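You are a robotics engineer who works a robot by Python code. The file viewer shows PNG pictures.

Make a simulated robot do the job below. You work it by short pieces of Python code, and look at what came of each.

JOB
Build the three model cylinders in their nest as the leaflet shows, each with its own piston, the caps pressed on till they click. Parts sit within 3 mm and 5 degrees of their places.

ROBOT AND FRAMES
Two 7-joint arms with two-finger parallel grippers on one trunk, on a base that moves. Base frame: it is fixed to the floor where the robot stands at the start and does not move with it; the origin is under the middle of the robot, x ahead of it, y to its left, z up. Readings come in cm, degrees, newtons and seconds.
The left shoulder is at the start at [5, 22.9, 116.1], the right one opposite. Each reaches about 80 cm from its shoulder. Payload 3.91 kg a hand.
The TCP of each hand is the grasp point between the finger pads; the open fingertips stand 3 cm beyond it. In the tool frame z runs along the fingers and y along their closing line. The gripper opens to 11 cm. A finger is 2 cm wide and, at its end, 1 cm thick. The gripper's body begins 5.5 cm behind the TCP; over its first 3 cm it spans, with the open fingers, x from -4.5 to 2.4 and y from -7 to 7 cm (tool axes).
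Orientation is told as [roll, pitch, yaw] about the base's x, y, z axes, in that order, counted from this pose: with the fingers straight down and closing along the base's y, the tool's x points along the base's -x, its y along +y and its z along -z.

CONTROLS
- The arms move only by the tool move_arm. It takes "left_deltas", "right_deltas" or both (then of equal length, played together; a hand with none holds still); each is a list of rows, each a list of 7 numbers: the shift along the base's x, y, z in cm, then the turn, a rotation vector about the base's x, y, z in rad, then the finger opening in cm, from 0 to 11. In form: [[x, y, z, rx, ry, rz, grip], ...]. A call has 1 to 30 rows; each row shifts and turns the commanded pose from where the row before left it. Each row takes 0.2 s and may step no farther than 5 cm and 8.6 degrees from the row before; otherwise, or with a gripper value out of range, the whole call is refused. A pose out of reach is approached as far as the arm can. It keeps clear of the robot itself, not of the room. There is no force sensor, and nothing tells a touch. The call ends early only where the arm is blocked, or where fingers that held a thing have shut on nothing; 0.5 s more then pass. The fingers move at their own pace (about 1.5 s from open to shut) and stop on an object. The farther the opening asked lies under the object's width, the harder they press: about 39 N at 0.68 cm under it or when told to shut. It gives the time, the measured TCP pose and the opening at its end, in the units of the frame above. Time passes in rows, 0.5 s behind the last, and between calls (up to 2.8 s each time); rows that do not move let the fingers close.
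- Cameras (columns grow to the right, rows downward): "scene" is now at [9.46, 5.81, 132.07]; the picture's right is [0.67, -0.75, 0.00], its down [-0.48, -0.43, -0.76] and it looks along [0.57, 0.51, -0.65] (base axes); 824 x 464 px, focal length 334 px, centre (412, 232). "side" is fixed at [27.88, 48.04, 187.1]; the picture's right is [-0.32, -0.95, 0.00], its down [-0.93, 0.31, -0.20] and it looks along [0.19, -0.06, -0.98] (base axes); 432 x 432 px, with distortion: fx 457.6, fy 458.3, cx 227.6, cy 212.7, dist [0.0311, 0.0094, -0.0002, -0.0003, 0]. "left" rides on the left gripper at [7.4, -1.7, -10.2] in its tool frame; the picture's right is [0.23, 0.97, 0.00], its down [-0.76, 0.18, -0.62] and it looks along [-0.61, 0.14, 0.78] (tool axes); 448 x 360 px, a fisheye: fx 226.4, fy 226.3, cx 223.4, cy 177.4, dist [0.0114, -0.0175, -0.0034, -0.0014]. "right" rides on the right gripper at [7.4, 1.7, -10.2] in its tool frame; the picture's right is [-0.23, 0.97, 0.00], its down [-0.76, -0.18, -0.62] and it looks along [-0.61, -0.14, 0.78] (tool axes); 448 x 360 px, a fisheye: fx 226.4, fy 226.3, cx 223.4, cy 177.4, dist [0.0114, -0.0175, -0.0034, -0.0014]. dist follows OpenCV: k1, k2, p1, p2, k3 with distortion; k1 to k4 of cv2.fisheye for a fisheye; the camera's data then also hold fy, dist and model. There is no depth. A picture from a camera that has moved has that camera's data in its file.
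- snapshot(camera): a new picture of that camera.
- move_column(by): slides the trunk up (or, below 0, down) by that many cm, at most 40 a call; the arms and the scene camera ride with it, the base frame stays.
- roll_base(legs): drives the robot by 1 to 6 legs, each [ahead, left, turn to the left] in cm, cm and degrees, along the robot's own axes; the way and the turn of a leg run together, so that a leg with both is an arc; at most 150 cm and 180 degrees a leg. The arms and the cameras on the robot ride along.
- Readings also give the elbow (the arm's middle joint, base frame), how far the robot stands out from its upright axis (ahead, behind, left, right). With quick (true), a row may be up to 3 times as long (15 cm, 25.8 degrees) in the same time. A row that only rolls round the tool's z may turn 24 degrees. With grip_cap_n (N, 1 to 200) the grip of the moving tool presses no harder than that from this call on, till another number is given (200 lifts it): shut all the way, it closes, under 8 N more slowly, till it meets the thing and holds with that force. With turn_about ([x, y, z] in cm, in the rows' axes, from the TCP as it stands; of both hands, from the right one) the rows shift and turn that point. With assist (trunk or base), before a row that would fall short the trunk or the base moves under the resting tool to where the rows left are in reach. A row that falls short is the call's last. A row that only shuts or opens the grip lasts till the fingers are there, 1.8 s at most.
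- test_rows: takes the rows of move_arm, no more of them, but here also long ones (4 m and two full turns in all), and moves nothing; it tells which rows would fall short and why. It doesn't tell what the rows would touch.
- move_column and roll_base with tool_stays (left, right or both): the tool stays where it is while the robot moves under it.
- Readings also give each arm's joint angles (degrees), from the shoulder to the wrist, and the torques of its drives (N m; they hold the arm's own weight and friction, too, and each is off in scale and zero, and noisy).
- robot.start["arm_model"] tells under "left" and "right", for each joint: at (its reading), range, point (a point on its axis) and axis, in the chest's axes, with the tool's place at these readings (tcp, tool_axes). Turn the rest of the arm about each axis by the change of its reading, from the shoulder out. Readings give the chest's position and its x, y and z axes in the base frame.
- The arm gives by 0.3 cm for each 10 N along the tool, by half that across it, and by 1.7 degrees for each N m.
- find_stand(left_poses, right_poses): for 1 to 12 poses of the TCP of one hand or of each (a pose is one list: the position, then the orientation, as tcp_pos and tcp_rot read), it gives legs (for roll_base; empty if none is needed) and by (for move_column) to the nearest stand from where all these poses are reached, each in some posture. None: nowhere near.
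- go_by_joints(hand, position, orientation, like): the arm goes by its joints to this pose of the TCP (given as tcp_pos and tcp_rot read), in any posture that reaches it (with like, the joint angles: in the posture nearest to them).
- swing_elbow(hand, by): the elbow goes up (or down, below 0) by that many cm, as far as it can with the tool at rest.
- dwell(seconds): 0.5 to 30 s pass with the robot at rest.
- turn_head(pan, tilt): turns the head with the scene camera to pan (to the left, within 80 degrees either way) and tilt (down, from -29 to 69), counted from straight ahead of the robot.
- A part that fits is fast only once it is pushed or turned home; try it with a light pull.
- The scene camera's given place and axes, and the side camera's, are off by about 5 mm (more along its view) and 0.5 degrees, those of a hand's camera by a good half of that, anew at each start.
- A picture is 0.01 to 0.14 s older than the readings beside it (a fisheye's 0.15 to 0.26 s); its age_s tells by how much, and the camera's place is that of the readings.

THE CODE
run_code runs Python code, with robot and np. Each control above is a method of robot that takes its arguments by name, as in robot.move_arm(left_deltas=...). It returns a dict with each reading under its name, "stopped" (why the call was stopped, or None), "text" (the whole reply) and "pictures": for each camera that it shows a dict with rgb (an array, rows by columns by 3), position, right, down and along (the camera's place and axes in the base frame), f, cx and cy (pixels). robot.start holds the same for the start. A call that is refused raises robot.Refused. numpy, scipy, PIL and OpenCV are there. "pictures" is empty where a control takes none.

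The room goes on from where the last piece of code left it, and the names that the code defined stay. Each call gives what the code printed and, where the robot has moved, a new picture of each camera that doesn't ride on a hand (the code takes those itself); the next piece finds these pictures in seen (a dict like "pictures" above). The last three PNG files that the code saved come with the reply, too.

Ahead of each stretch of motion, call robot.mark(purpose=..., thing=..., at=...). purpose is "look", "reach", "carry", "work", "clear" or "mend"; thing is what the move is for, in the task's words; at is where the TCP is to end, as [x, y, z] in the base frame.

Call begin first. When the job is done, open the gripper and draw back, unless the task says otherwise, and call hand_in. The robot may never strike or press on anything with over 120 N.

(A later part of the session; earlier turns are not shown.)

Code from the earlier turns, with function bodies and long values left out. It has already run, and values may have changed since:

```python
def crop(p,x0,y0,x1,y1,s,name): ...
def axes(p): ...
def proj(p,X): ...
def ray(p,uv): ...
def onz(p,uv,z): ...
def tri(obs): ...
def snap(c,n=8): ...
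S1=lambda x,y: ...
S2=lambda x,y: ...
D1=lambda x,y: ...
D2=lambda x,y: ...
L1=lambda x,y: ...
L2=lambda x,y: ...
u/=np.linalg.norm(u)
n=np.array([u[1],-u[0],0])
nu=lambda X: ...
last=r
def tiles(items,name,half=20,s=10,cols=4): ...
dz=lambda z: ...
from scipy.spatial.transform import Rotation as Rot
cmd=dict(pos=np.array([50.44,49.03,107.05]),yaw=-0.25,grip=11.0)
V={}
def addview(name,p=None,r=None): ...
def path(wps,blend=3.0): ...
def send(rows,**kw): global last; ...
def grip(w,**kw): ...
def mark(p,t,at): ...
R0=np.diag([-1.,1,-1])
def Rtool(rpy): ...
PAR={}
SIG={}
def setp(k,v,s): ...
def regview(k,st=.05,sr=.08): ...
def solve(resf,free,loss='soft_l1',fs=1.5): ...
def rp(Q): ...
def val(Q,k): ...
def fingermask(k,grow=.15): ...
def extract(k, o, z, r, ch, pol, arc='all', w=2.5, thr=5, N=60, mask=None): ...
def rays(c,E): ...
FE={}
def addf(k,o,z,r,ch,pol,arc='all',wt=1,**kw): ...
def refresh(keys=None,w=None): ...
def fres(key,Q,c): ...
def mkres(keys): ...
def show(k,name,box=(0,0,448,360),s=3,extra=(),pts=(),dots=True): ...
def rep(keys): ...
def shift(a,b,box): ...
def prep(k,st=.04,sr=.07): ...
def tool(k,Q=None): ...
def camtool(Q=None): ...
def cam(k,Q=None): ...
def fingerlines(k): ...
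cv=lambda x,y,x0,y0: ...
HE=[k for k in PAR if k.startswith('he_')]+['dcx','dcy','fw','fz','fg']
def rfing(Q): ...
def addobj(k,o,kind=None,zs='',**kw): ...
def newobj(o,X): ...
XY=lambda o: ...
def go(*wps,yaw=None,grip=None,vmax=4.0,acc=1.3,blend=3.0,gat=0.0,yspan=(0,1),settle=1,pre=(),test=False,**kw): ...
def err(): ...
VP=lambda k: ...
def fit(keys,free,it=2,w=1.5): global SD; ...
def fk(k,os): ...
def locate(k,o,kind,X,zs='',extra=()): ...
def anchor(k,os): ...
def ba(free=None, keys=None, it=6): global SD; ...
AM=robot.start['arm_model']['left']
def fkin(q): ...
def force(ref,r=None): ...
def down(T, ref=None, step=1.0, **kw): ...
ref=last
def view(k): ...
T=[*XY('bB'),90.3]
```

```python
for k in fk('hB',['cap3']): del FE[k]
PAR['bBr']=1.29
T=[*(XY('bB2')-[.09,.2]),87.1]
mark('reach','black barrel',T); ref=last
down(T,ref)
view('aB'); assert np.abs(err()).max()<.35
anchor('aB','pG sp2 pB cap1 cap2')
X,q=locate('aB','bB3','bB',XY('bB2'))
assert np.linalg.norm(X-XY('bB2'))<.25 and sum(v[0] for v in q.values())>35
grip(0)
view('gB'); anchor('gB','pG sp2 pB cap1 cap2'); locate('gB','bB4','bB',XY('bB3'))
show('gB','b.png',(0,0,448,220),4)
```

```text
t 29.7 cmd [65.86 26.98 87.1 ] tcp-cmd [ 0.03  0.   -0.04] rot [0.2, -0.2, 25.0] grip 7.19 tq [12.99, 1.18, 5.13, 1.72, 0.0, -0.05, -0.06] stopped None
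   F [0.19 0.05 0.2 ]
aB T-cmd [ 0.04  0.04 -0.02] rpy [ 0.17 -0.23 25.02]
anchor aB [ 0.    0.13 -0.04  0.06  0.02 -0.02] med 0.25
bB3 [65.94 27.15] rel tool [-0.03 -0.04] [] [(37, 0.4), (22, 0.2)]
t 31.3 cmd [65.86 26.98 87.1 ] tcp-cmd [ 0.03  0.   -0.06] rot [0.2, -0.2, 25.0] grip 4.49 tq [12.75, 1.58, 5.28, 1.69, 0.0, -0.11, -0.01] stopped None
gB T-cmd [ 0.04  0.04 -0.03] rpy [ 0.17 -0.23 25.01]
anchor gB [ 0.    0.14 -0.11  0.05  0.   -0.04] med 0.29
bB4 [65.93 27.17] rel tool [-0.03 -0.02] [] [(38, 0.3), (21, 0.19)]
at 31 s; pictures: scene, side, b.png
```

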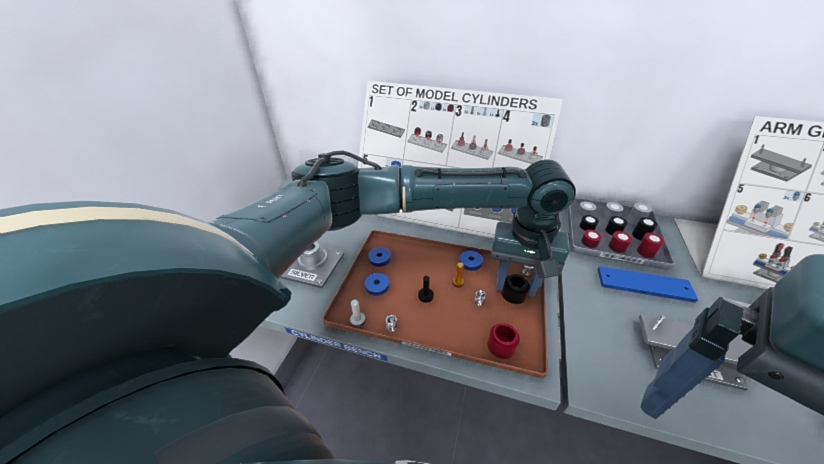

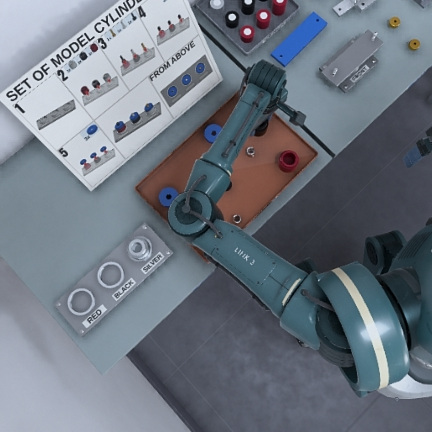

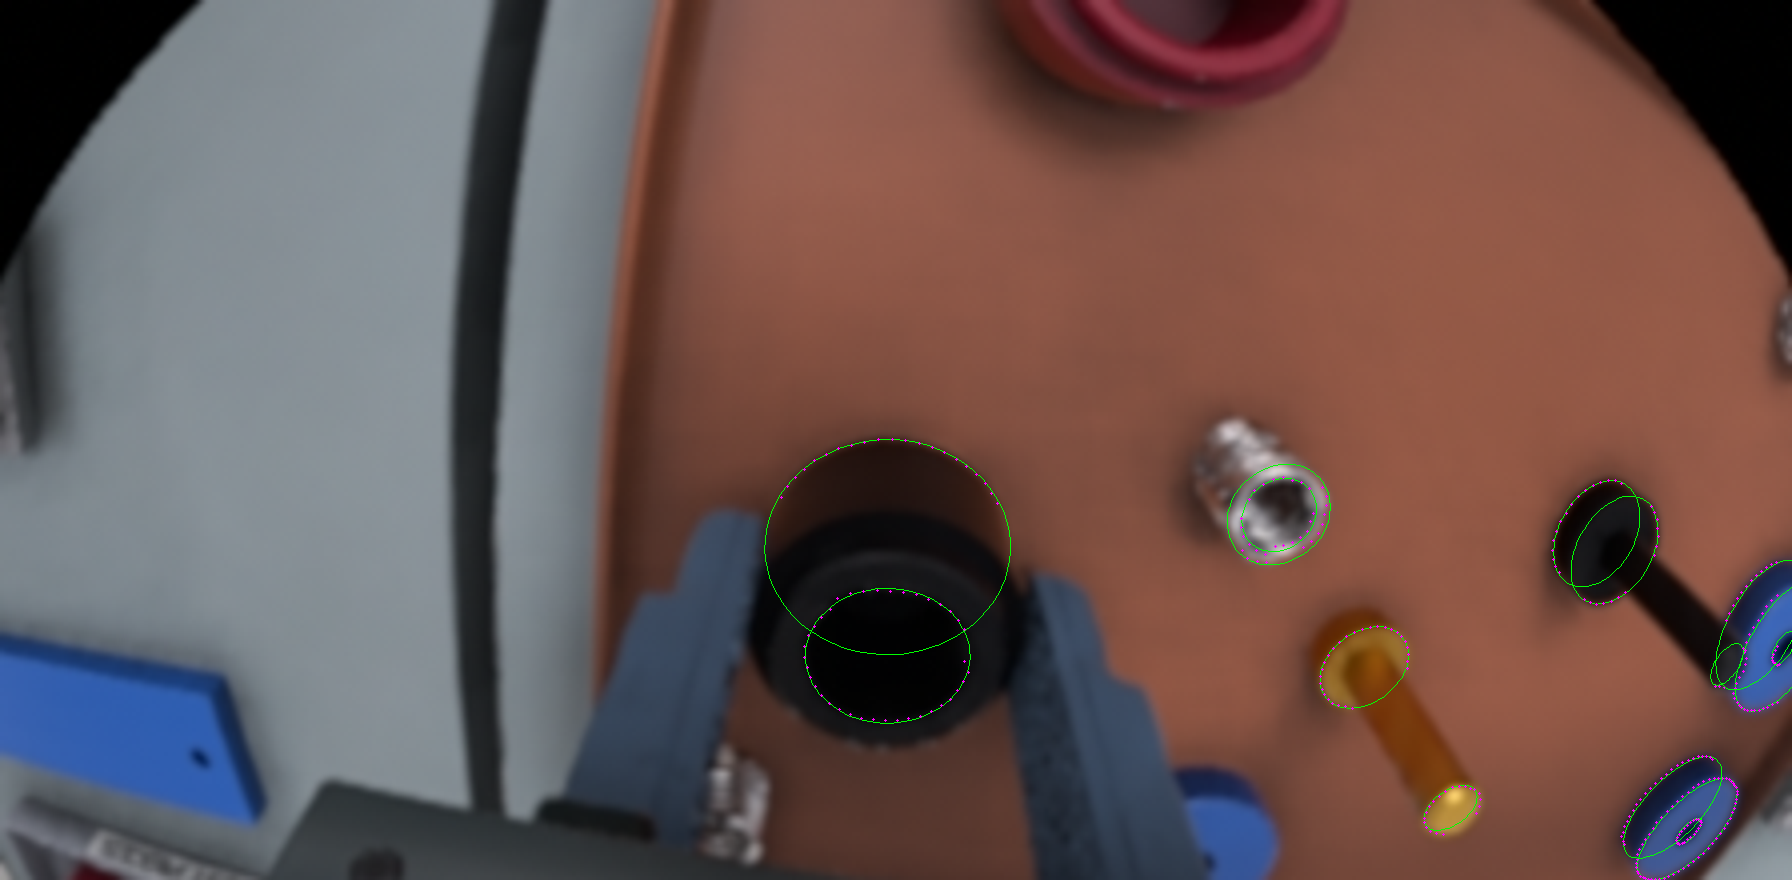

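```python
def go(*wps,yaw=None,grip=None,vmax=4.5,acc=1.5,blend=3.0,gat=0.0,yspan=(0,1),tail=(.3,.08),pre=(),test=False,**kw):
    start=cmd['pos']+(np.array(pre)[:,:3].sum(0) if len(pre) else 0)
    pts,s=path([start]+[np.array(w,float) for w in wps],blend); L=s[-1]
    dy=0 if yaw is None else yaw-cmd['yaw']; g0=pre[-1][6] if len(pre) else cmd['grip']; g1=g0 if grip is None else grip
    N=1
    while True:
        i=np.arange(N)+.5; v=np.minimum(vmax,acc*np.minimum(i,N-i+.15)); ok=v.sum()>=L-sum(tail)
        v=np.r_[v*(L-sum(tail))/v.sum(),tail]; f=np.r_[0,np.cumsum(v)]/v.sum()
        fy=np.clip((f-yspan[0])/(yspan[1]-yspan[0]),0,1)
        if ok and abs(dy)*np.diff(fy).max()<8: break
        N+=1
    Q=np.stack([np.interp(f*L,s,pts[:,k]) for k in range(3)],1)
    rows=list(pre)+[[*(Q[j+1]-Q[j]),0,0,np.radians(dy*(fy[j+1]-fy[j])),g1 if f[j+1]>gat else g0] for j in range(len(v))]
    rows=[[float(v) for v in x] for x in rows]
    assert len(rows)<=30,len(rows)
    tx=robot.test_rows(left_deltas=rows)['text']
    if test: print(len(rows),tx); return
    assert 'every row is in reach' in tx,tx
    r=send(rows,**kw); assert not r['stopped'],r['text']
    print('   q',r['left_joint angles'],'elbow',r['left_elbow'])
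    return r
def hop(T,h,**kw): return go([*cmd['pos'][:2],h],[T[0],T[1],h],T,**kw)
T=[*(XY('ringB')+[.05,.03]),89.4]
mark('carry','black barrel',T)
hop(T,94.2,blend=3.5)
view('oB'); anchor('oB','cap1 cap2 ringR')
show('oB','a.png',(0,0,448,220),4,extra=[([*XY('ringB'),PAR['ringz']],PAR['ringR']),([*XY('ringS'),PAR['btz']+.38],PAR['bSr'])])
```

```text
t 35.1 cmd [43.34 70.27 89.4 ] tcp-cmd [ 0.11 -0.05 -0.22] rot [0.2, -0.2, 25.0] grip 4.49 tq [2.33, 7.85, 5.38, -0.21, -0.06, -0.08, 0.01] stopped None
   q [58.7, 101.6, -79.8, 91.8, 95.6, -69.2, 15.0] elbow [16.38, 63.11, 118.47]
oB T-cmd [ 0.06 -0.04 -0.24] rpy [ 0.18 -0.19 24.96]
anchor oB [-0.08 -0.02  0.3  -0.01  0.04 -0.01] med 0.2
at 35 s; pictures: scene, side, a.png
```

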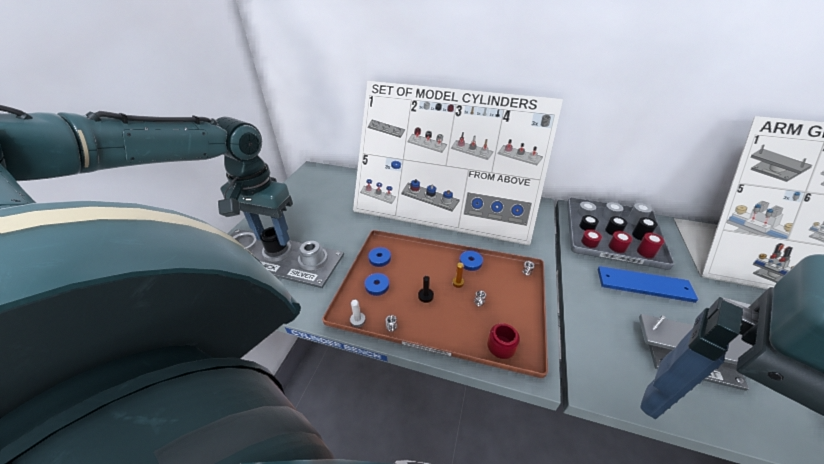

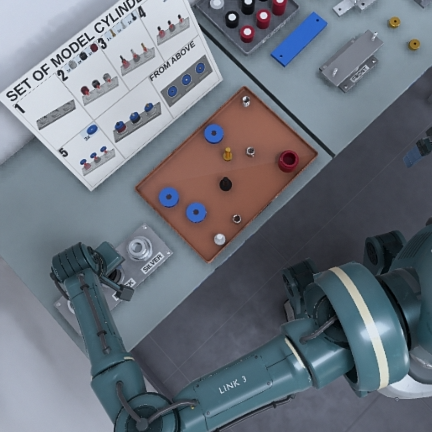

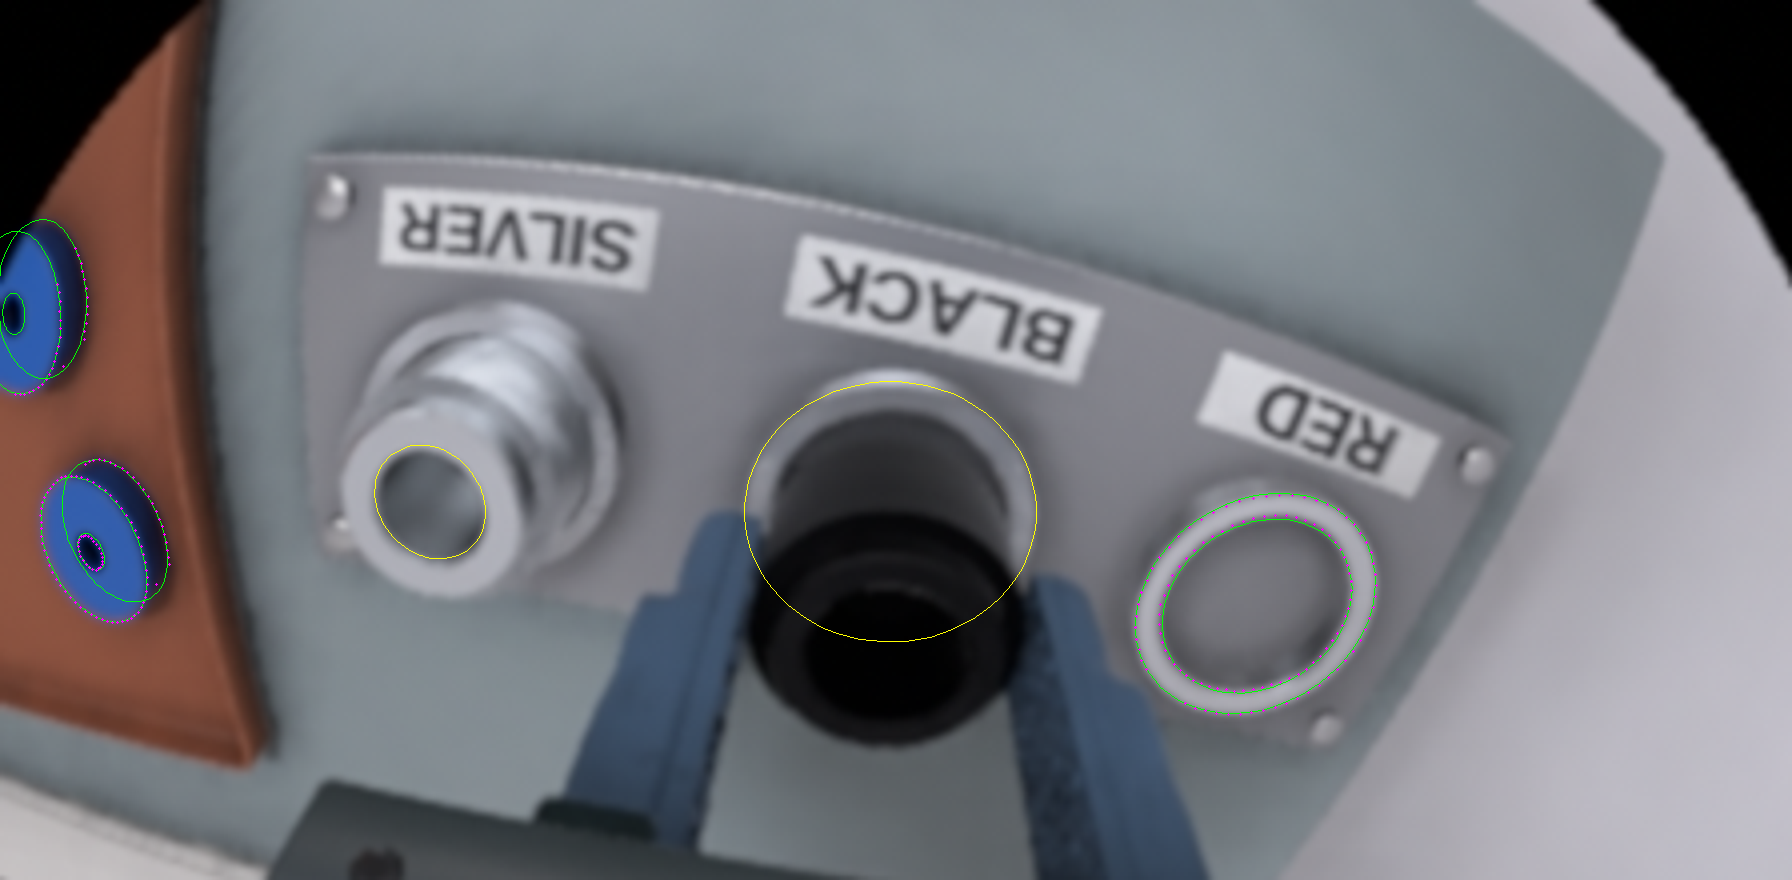

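```python
addf('oB','ringB','ringz','ringr','L',1,'near'); addf('oB','ringB','ringz','ringR','L',-1,lambda D:(np.abs(D@u)>.55)&(D@n<0.1))
setp('btzN',PAR['btz']+.38,.3); newobj('nS',XY('ringS')); addf('oB','nS','btzN','bSr','L',1,N=40); addf('oB','nS','btzN','bN','L',-1,'far')
ba(); refresh(w=1.5); ba(it=3); rep(HE+['ringBx','ringBy','ringSx','ringSy','nSx','nSy','btzN','btz','ringz','trayz','bN'])
T0,R_=tool('gB'); T1,R1=tool('oB'); print(T0,T1,tool('pS2')[0])
off=(np.r_[XY('bB4'),PAR['trayz']]-T0)@R_; B=T1+R1@off; d=XY('ringB')-B[:2]; print('off',off,'barrel bottom',B,'d',d,'slip',shift(V['gB'],V['oB'],(195,135,250,183)))
assert np.abs(d).max()<.2
ref=last
T=np.r_[cmd['pos'][:2]+d+.03*n[:2],87.1]
mark('carry','black barrel',T)
down([*T[:2],87.8],ref)
if err()[2]<.17 and force(ref)[2]<5:
    down(T,ref)
view('pB_'); anchor('pB_','cap2 ringR'); print(tool('pB_')[0])
show('pB_','a.png',(60,50,380,220),5,dots=False)
```

```text
med res px 0.183
med res px 0.194
he_t0 0.07(0.01), he_r0 -0.10(0.06), he_t1 -0.21(0.04), he_r1 -0.12(0.08), he_t2 -0.69(0.09), he_r2 -0.20(0.05), dcx 0.16(0.28), dcy 0.87(0.21), fw 0.95(0.02), fz 2.90(0.06), fg 0.09(0.02), ringBx 43.34(0.04), ringBy 70.22(0.04), ringSx 46.84(0.04), ringSy 62.47(0.04), nSx 46.99(0.08), nSy 62.52(0.04), btzN 86.33(0.13), btz 86.07(0.09), ringz 83.76(0.09), trayz 82.59(0.09), bN 1.89(0.02)
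[65.88 27.09 86.97] [43.38 70.2  89.44] [46.85 62.57 87.36]
off [-0.02 -0.03  4.39] barrel bottom [43.42 70.2  85.05] d [-0.07  0.01] slip [0.08 0.04]
t 36.2 cmd [43.29 70.29 87.8 ] tcp-cmd [-0.07 -0.09 -0.09] rot [0.2, -0.2, 25.0] grip 4.49 tq [2.95, 8.9, 5.02, -0.44, 0.02, -0.04, 0.06] stopped None
   F [ 0.07  0.   -0.32]
t 37.0 cmd [43.29 70.29 87.1 ] tcp-cmd [-0.   -0.05  0.34] rot [0.1, -0.3, 25.0] grip 4.49 tq [0.33, 5.24, 2.44, -0.74, -0.06, 0.39, -0.01] stopped None
   F [-1.98 -0.92 11.92]
pB_ T-cmd [-0.02 -0.06  0.31] rpy [ 0.15 -0.29 25.02]
anchor pB_ [-0.02 -0.03  0.09  0.02  0.02 -0.01] med 0.28
[43.25 70.2  87.5 ]
at 37 s; pictures: scene, side, a.png
```

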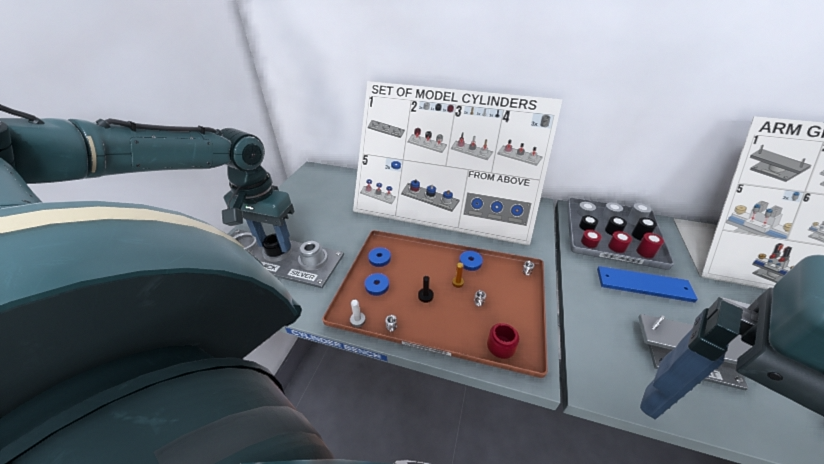

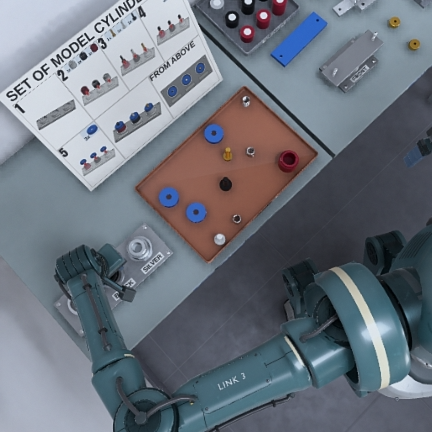

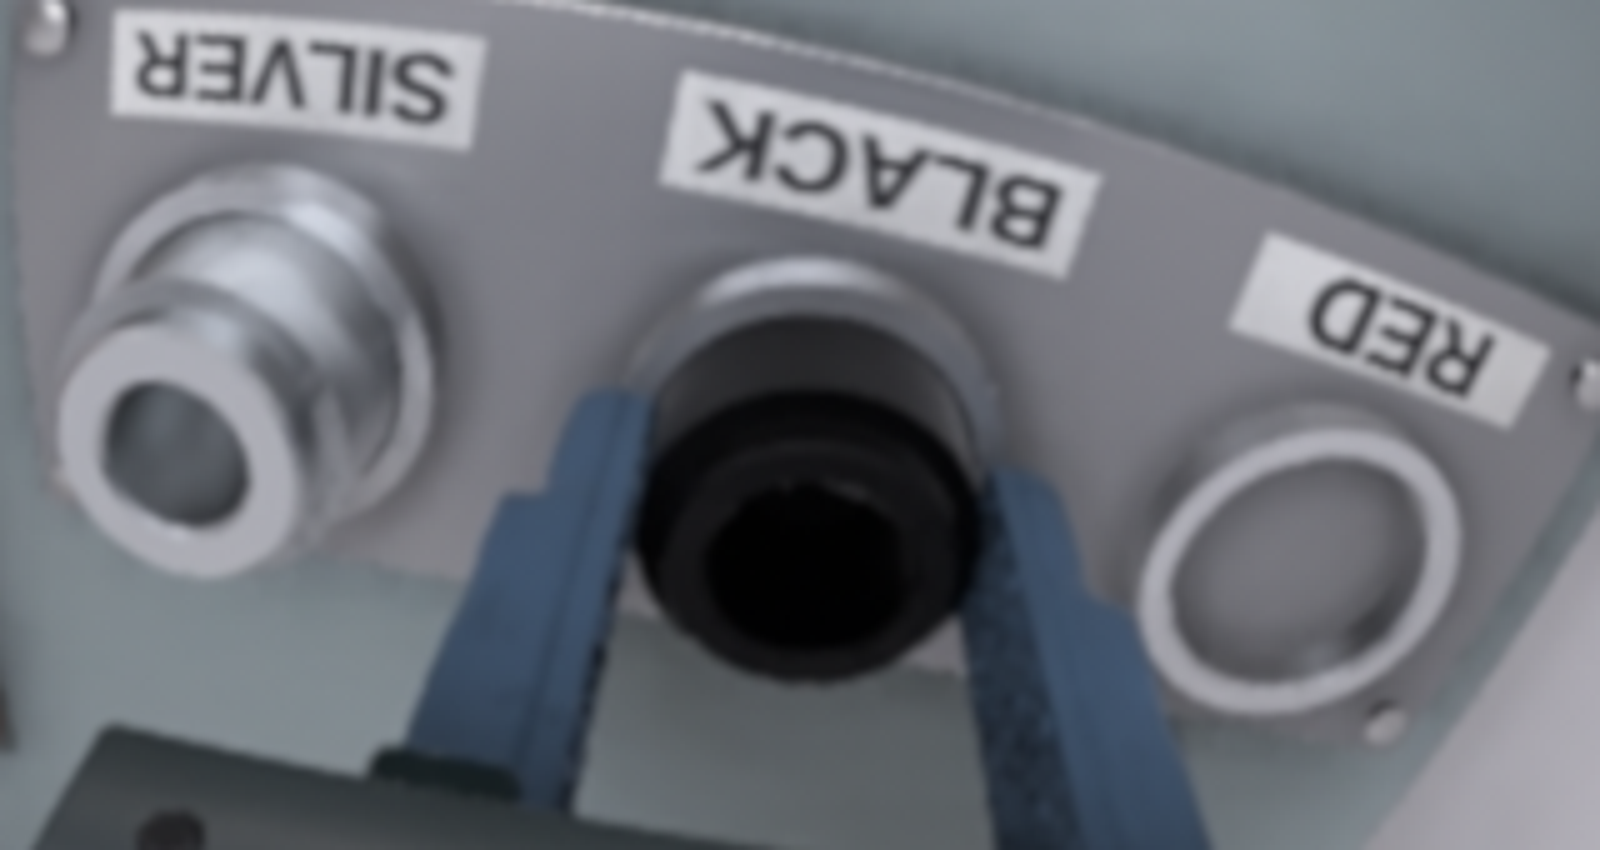

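```python
addf('pB_','nS','btzN','bSr','L',1,N=40); addf('pB_','nS','btzN','bN','L',-1,'far')
mark('clear','black barrel',cmd['pos']+dz(.3))
send([[0,0,.3,0,0,0,0],[0,0,0,0,0,0,6.8]])
T=[*(XY('bR')-[.03,.1]),90.4]
mark('reach','red barrel',T)
hop(T,93.2)
view('hR'); anchor('hR','pB pG sp2 sp1'); locate('hR','bR2','bR',XY('bR')); print(XY('bR'))
show('hR','a.png',(0,0,448,220),4)
```

```text
t 37.9 cmd [43.29 70.29 87.4 ] tcp-cmd [ 0.15  0.01 -0.05] rot [0.0, 0.2, 24.9] grip 6.78 tq [3.04, 8.76, 4.96, -0.07, -0.04, 0.01, 0.1] stopped None
t 41.6 cmd [55.13 23.33 90.4 ] tcp-cmd [ 0.25  0.09 -0.07] rot [0.1, 0.2, 25.1] grip 6.78 tq [10.51, 2.05, 5.12, 1.62, -0.03, 0.0, -0.05] stopped None
   q [67.5, 39.3, -75.6, 111.1, 73.9, -95.8, 94.1] elbow [42.95, 50.58, 107.21]
hR T-cmd [ 0.24  0.05 -0.07] rpy [ 0.07  0.14 25.04]
anchor hR [ 0.03 -0.03  0.05 -0.01 -0.03  0.02] med 0.235
bR2 [55.16 23.41] rel tool [0.18 0.15] [] [(26, 0.46), (21, 0.51)]
[55.16 23.43]
at 42 s; pictures: scene, side, a.png
```

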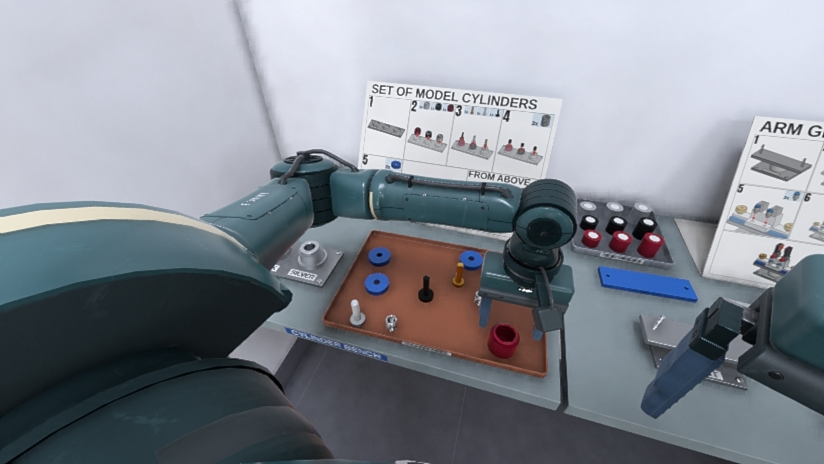

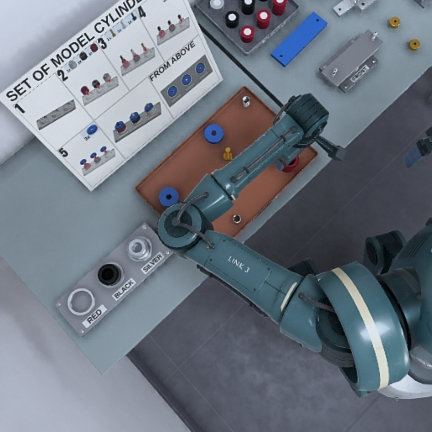

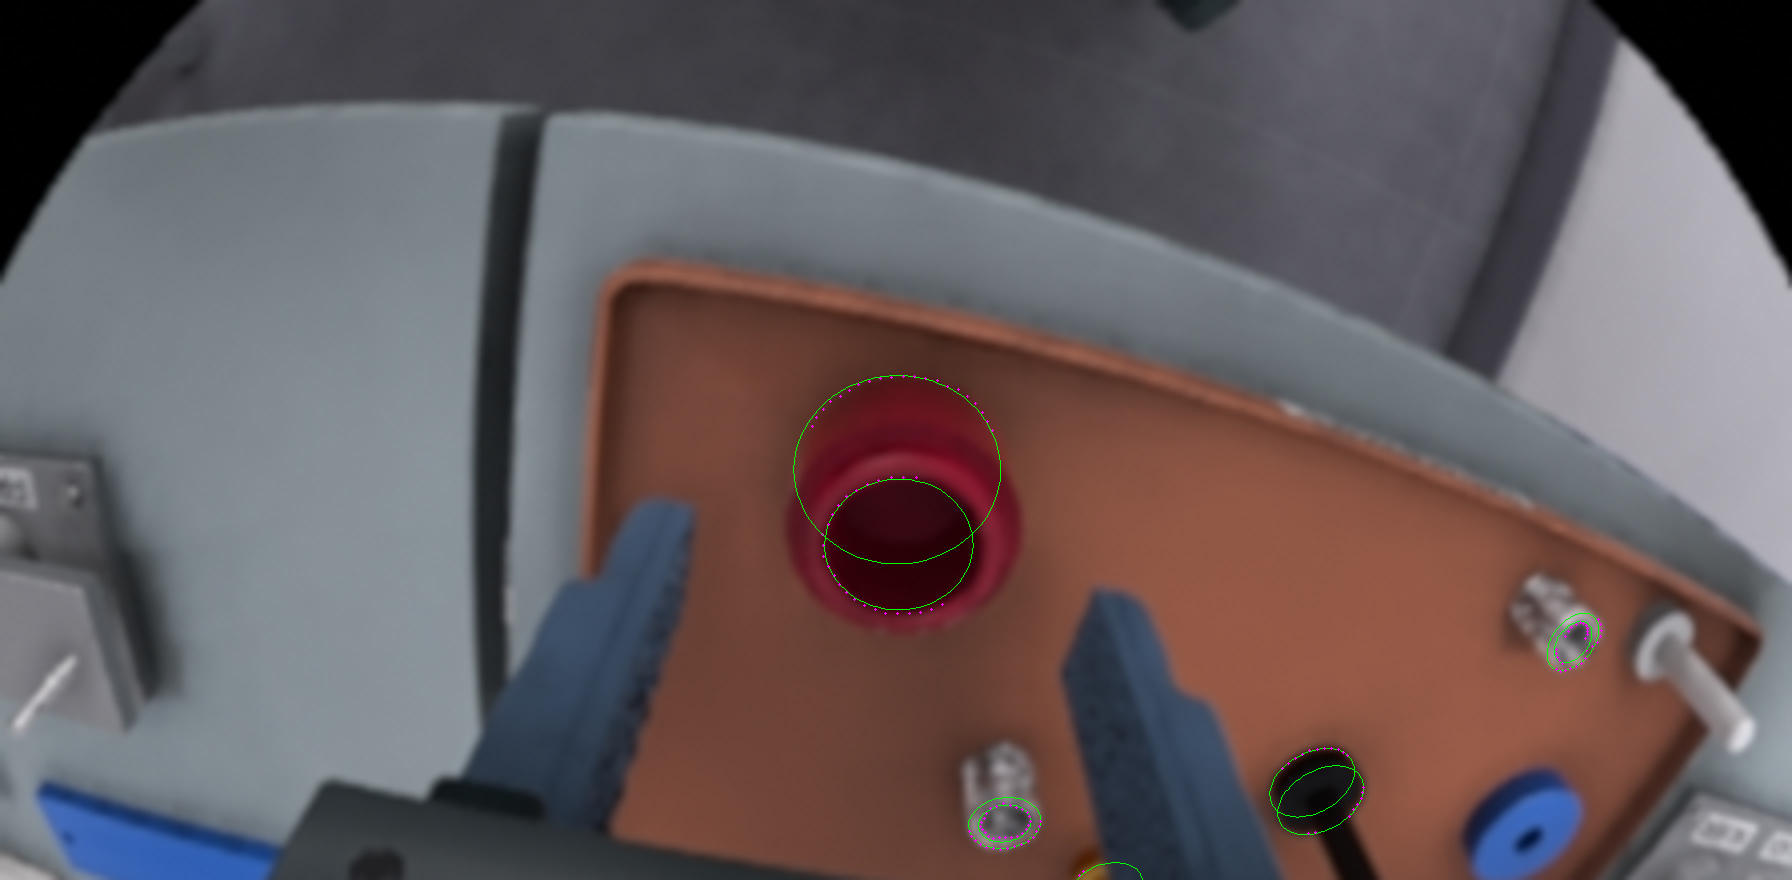

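```python
PAR['bRr']=1.47
locate('hR','bR2','bR',XY('bR2')+.1*u[:2],extra=['bRr'])
def tipxy(k): T,R=tool(k); return (T+R[:,2]*3)[:2]
d=XY('bR2')-tipxy('hR'); print(d)
T=[*(cmd['pos'][:2]+d+[.06,.04]),87.05]
mark('reach','red barrel',T); ref=last
down(T,ref)
view('aR'); assert np.abs(err()).max()<.4
anchor('aR','pB sp1 pW')
X,q=locate('aR','bR3','bR',XY('bR2'))
assert np.linalg.norm(X-XY('bR2'))<.25 and sum(v[0] for v in q.values())>35
grip(0)
view('gR'); anchor('gR','pB sp1 pW'); locate('gR','bR4','bR',XY('bR3'))
show('gR','b.png',(0,0,448,220),4)
```

```text
bR2 [55.12 23.49] rel tool [0.19 0.25] [np.float64(1.47)] [(40, 0.19), (22, 0.1)]
[-0.28  0.14]
t 42.9 cmd [54.91 23.51 87.05] tcp-cmd [ 0.18 -0.02 -0.03] rot [0.1, 0.2, 25.1] grip 6.78 tq [10.06, 1.63, 4.71, 2.06, -0.02, 0.01, -0.01] stopped None
   F [0.24 0.24 0.84]
aR T-cmd [ 0.1   0.03 -0.01] rpy [ 0.07  0.18 25.11]
anchor aR [ 0.05  0.01 -0.11 -0.   -0.03 -0.  ] med 0.13
bR3 [55.16 23.52] rel tool [-0.09 -0.07] [] [(40, 0.15), (20, 0.1)]
t 44.3 cmd [54.91 23.51 87.05] tcp-cmd [ 0.18 -0.02 -0.04] rot [0.0, 0.2, 25.0] grip 4.5 tq [10.65, 1.87, 5.12, 1.98, 0.04, -0.02, 0.02] stopped None
gR T-cmd [ 0.1   0.03 -0.02] rpy [ 0.01  0.18 25.05]
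anchor gR [ 0.04  0.   -0.09 -0.   -0.03  0.  ] med 0.22
bR4 [55.15 23.55] rel tool [-0.09 -0.03] [] [(38, 0.2), (19, 0.2)]
at 44 s; pictures: scene, side, b.png
```

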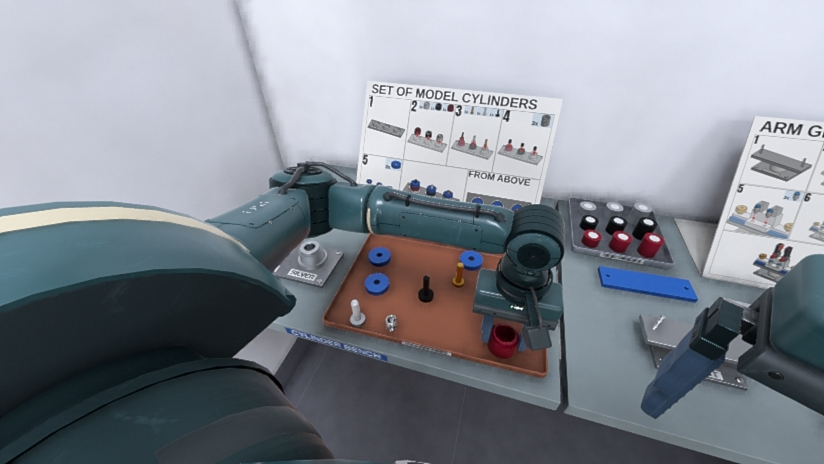

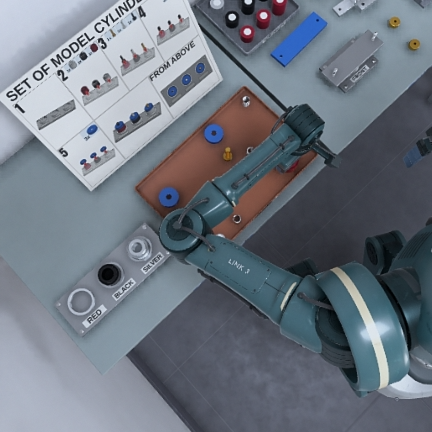

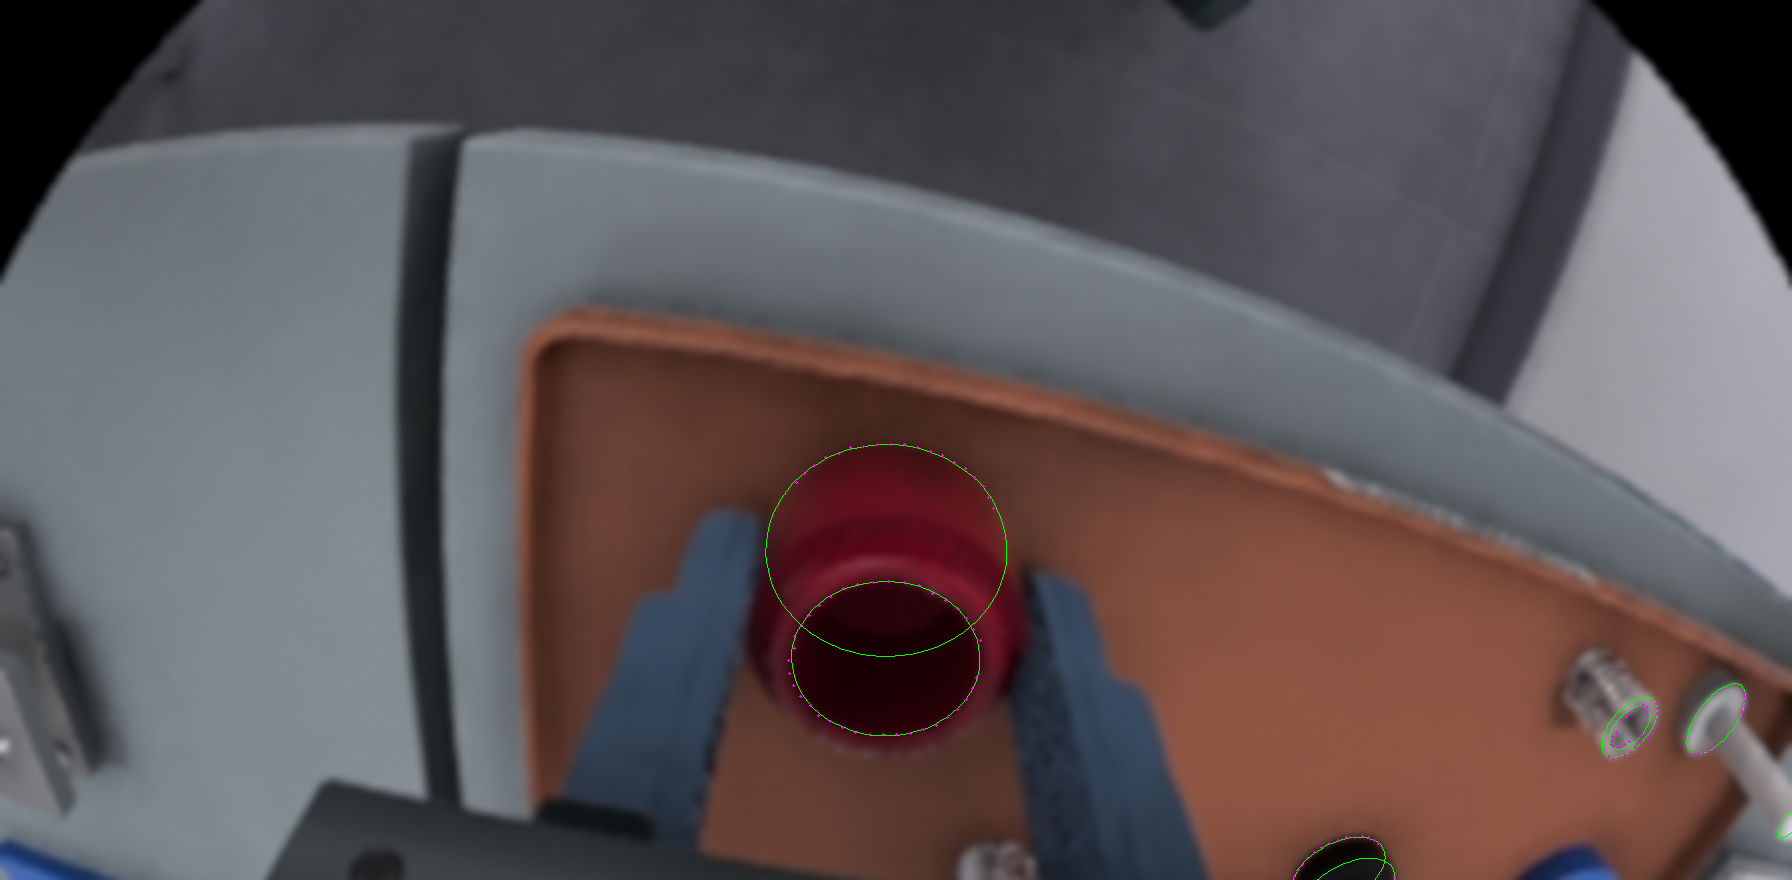

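```python
for k in fk('v1',['bR']): del FE[k]
T=[*(XY('ringR')-[.2,.03]),89.4]
mark('carry','red barrel',T)
hop(T,94.0,blend=3.5)
view('oR')
newobj('nB',XY('ringB'))
def nest(k,names):
    for o in names.split():
        if o=='nS': addf(k,'nS','btzN','bSr','L',1,N=40); addf(k,'nS','btzN','bN','L',-1,'far')
        if o=='nB': addf(k,'nB','btzN','bBr','L',1,N=40,thr=2); addf(k,'nB','btzN','bN','L',1,'far',thr=12)
        if o=='nR': addf(k,'nR','btzN','bRr','R',1,N=40); addf(k,'nR','btzN','bN','G',1,'far',thr=12)
addf('oR','ringR','ringz','ringr','G',1,'near'); addf('oR','ringR','ringz','ringR','L',-1,lambda D:(np.abs(D@u)>.55)&(D@n<0.1))
nest('oR','nS nB')
ba(); refresh(w=1.5); ba(it=3); rep(HE+['ringRx','ringRy','ringBx','ringBy','nBx','nBy','ringSx','ringSy','nSx','nSy','btzN','btz','ringz','trayz','bN','bSr','bBr','bRr','pGR','pWR','pBR'])
T0,R_=tool('gR'); T1,R1=tool('oR'); print(T0,T1,T1-cmd['pos'])
off=(np.r_[XY('bR4'),PAR['trayz']]-T0)@R_; B=T1+R1@off; d=XY('ringR')-B[:2]; print('off',off,'barrel bottom',B,'d',d,'slip',shift(V['gR'],V['oR'],(195,135,250,183)))
show('oR','a.png',(0,0,448,220),4)
```

```text
t 48.8 cmd [39.64 77.94 89.4 ] tcp-cmd [ 0.15 -0.15 -0.  ] rot [0.3, 0.1, 25.0] grip 4.5 tq [1.92, 8.73, 5.03, -1.02, -0.07, 0.02, 0.07] stopped None
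   q [57.8, 102.5, -82.1, 77.2, 102.2, -68.6, -1.8] elbow [15.83, 63.1, 119.0]
oR T-cmd [ 0.1  -0.13 -0.04] rpy [ 0.34 -0.05 25.02]
med res px 0.194
med res px 0.196
he_t0 0.08(0.01), he_r0 -0.07(0.06), he_t1 -0.22(0.04), he_r1 -0.09(0.08), he_t2 -0.68(0.09), he_r2 -0.21(0.04), dcx 0.19(0.28), dcy 0.96(0.19), fw 0.95(0.02), fz 2.90(0.06), fg 0.09(0.02), ringRx 39.86(0.04), ringRy 77.96(0.04), ringBx 43.36(0.04), ringBy 70.21(0.04), nBx 43.35(0.05), nBy 70.25(0.04), ringSx 46.85(0.04), ringSy 62.47(0.03), nSx 46.91(0.06), nSy 62.53(0.04), btzN 86.46(0.10), btz 86.08(0.09), ringz 83.75(0.09), trayz 82.58(0.09), bN 1.86(0.01), bSr 1.12(0.00), bBr 1.27(0.00), bRr 1.48(0.01), pGR 1.07(0.00), pWR 1.31(0.01), pBR 1.40(0.01)
[55.04 23.55 86.94] [39.69 77.86 89.37] [ 0.05 -0.08 -0.03]
off [-0.09 -0.03  4.36] barrel bottom [39.78 77.9  85.01] d [0.08 0.06] slip [ 0.2  -0.43]
at 49 s; pictures: scene, side, a.png
```

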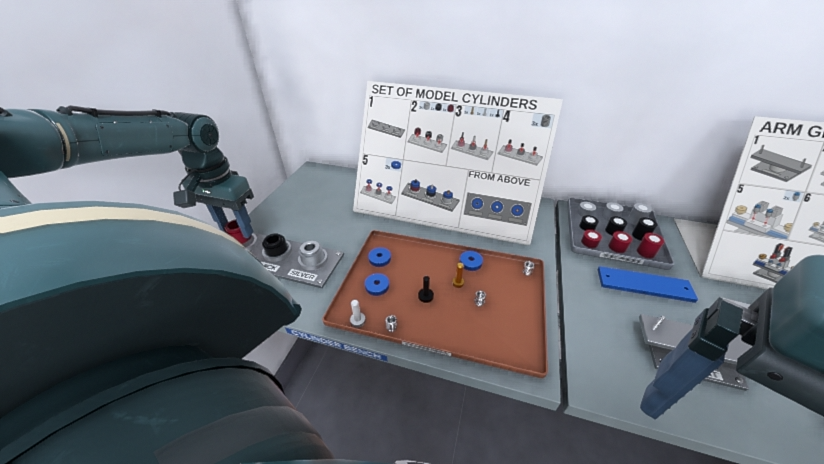

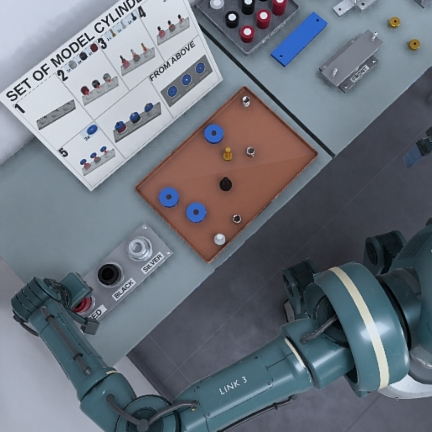

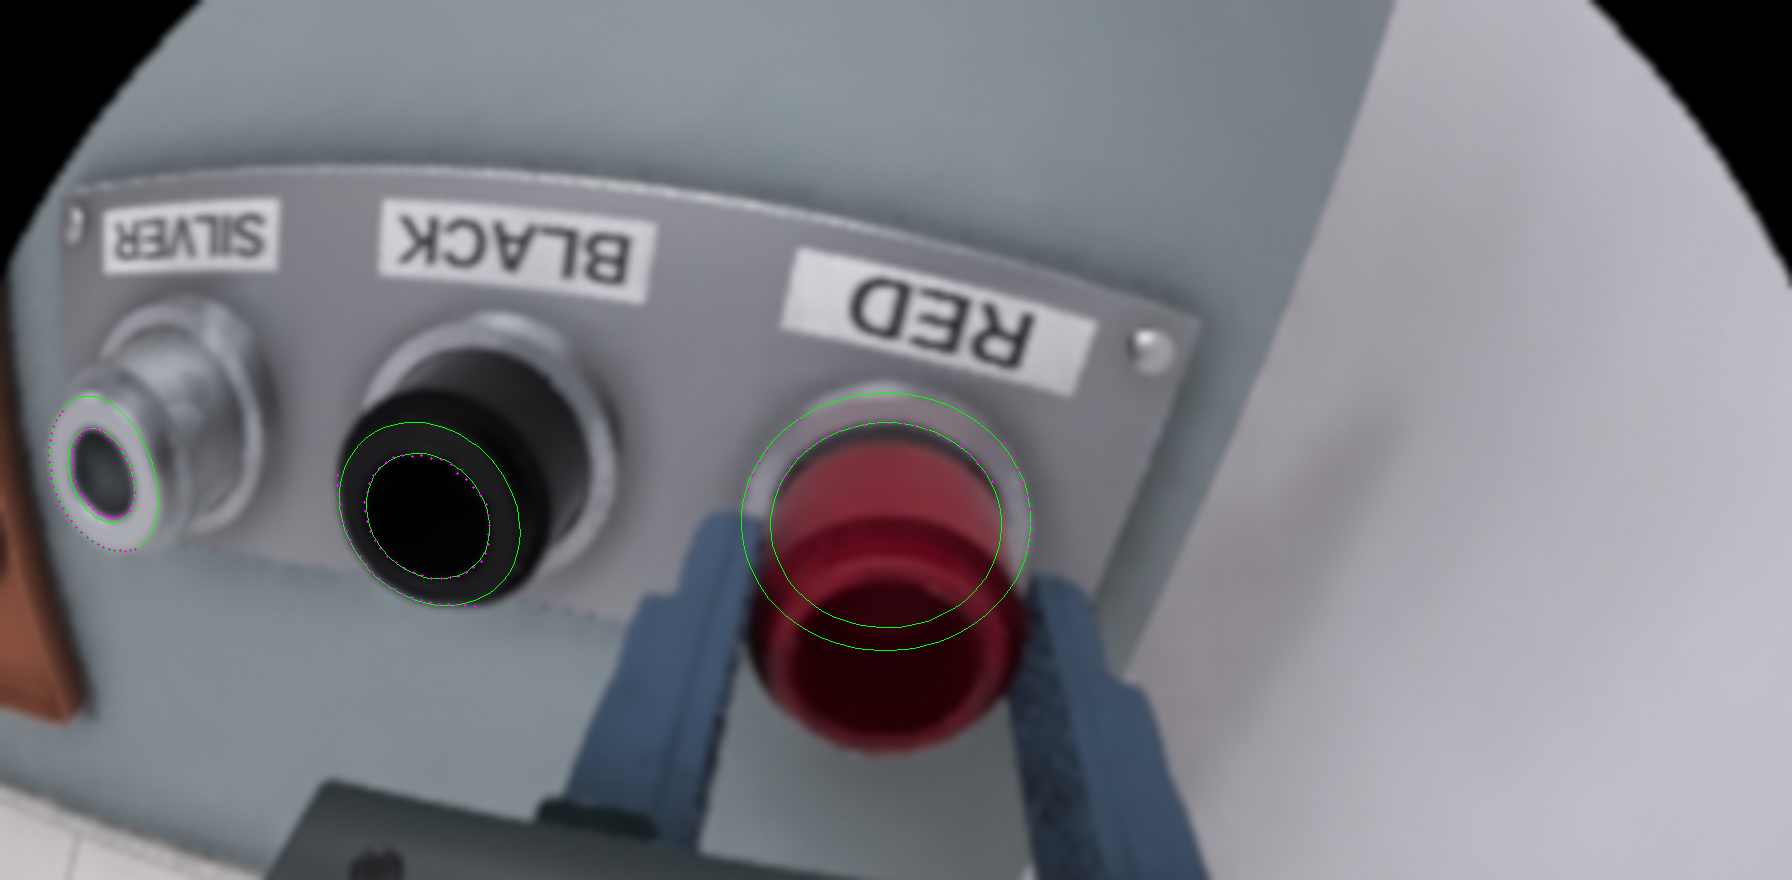

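```python
ref=last
T=np.r_[cmd['pos'][:2]+d+.02*n[:2],87.15]
mark('carry','red barrel',T)
down([*T[:2],87.8],ref)
if err()[2]<.17 and force(ref)[2]<5:
    down(T,ref)
view('pR_'); nest('pR_','nS nB'); fit(fk('pR_',['nS','nB']),VP('pR_')); print(tool('pR_')[0])
show('pR_','a.png',(60,50,380,220),5,dots=False)
```

```text
t 49.8 cmd [39.74 78.02 87.8 ] tcp-cmd [ 0.2   0.08 -0.06] rot [0.3, 0.0, 25.0] grip 4.5 tq [2.16, 8.89, 4.8, -1.52, 0.07, -0.07, -0.02] stopped None
   F [ 0.28  0.42 -0.46]
t 50.6 cmd [39.74 78.02 87.15] tcp-cmd [ 0.11 -0.08  0.18] rot [0.2, 0.0, 25.0] grip 4.5 tq [0.85, 7.02, 2.99, -1.29, 0.07, 0.09, -0.02] stopped None
   F [-0.27 -0.06  6.84]
pR_ T-cmd [ 0.12 -0.11  0.22] rpy [ 0.19 -0.04 25.04]
[39.83 77.94 87.35]
at 51 s; pictures: scene, side, a.png
```

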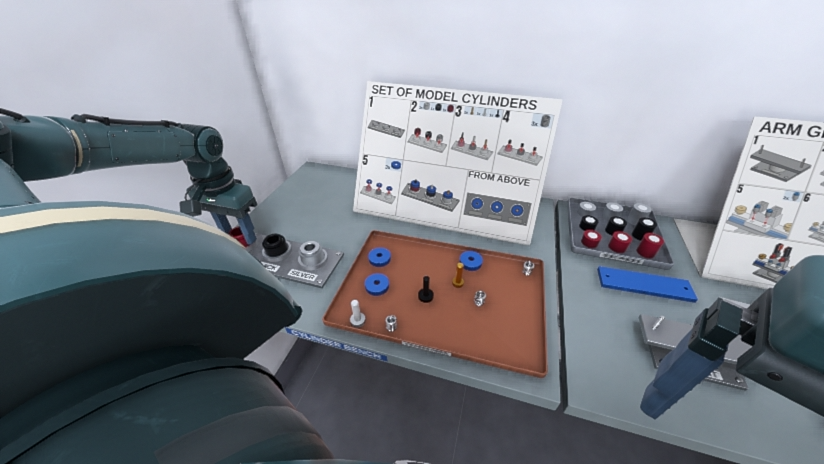

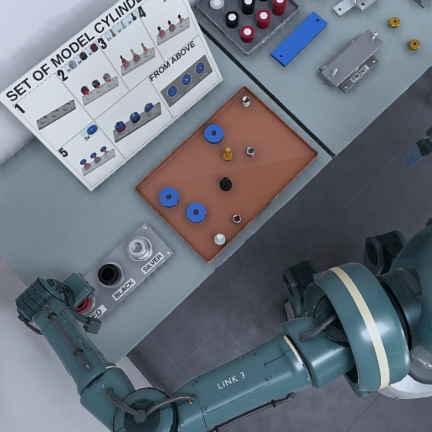

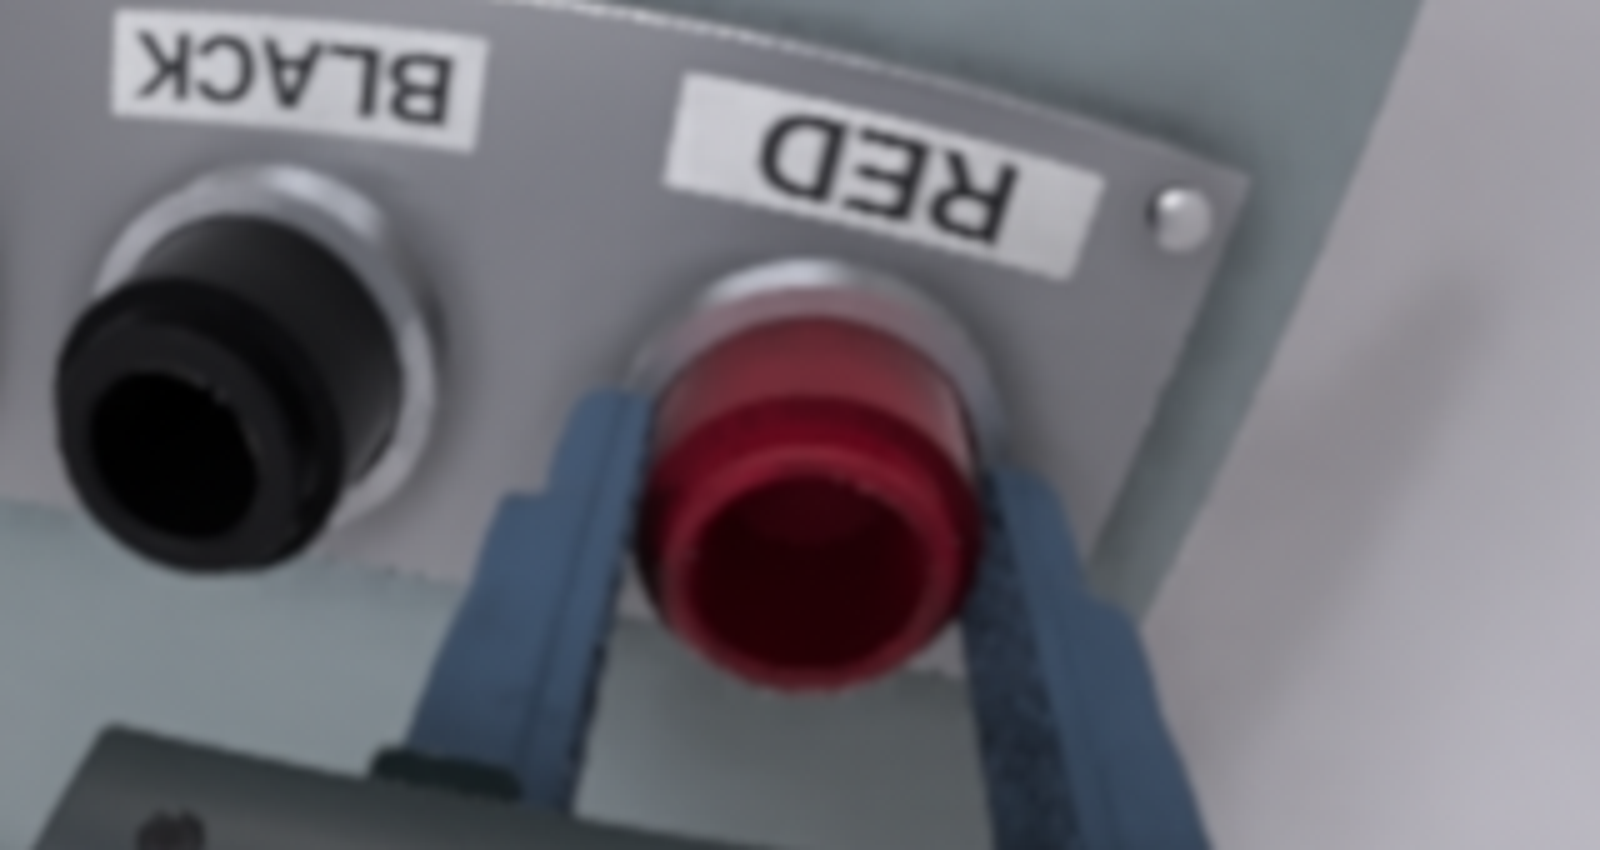

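```python
mark('clear','red barrel',cmd['pos']+dz(.2))
send([[0,0,.2,0,0,0,0],[0,0,0,0,0,0,6.0]])
T=[*(XY('pG')-[.15,.08]),91.7]
mark('reach','brass piston',T)
hop(T,93.6,grip=4.0,gat=.3)
view('hG'); anchor('hG','cap3 cap1 cap2 sp2 sp3 pB'); locate('hG','pG2','pG',XY('pG')); print(XY('pG'))
show('hG','a.png',(0,0,448,220),4)
show('hR','b.png',(180,80,270,170),10,extra=[([*XY('bR2'),PAR['trayz']+z],1.49) for z in (0,.5,1.)],dots=False)
```

```text
t 51.3 cmd [39.74 78.02 87.35] tcp-cmd [ 0.07 -0.07 -0.02] rot [0.1, 0.0, 25.1] grip 6.0 tq [2.09, 9.71, 4.63, -0.52, -0.11, 0.0, 0.06] stopped None
t 54.9 cmd [61.12 36.32 91.7 ] tcp-cmd [ 0.24 -0.19  0.03] rot [0.0, -0.1, 24.7] grip 4.05 tq [10.67, 3.53, 5.52, 1.81, 0.03, -0.02, 0.01] stopped None
   q [68.2, 52.6, -70.8, 99.7, 77.3, -93.7, 69.5] elbow [38.67, 55.85, 109.2]
hG T-cmd [ 0.18 -0.11 -0.  ] rpy [ 0.06 -0.1  24.82]
anchor hG [ 0.06  0.04  0.12 -0.   -0.05  0.05] med 0.2
pG2 [61.3  36.41] rel tool [-0.    0.17] [] [(23, 0.41), (28, 0.15)]
[61.27 36.4 ]
at 55 s; pictures: scene, side, a.png, b.png
```

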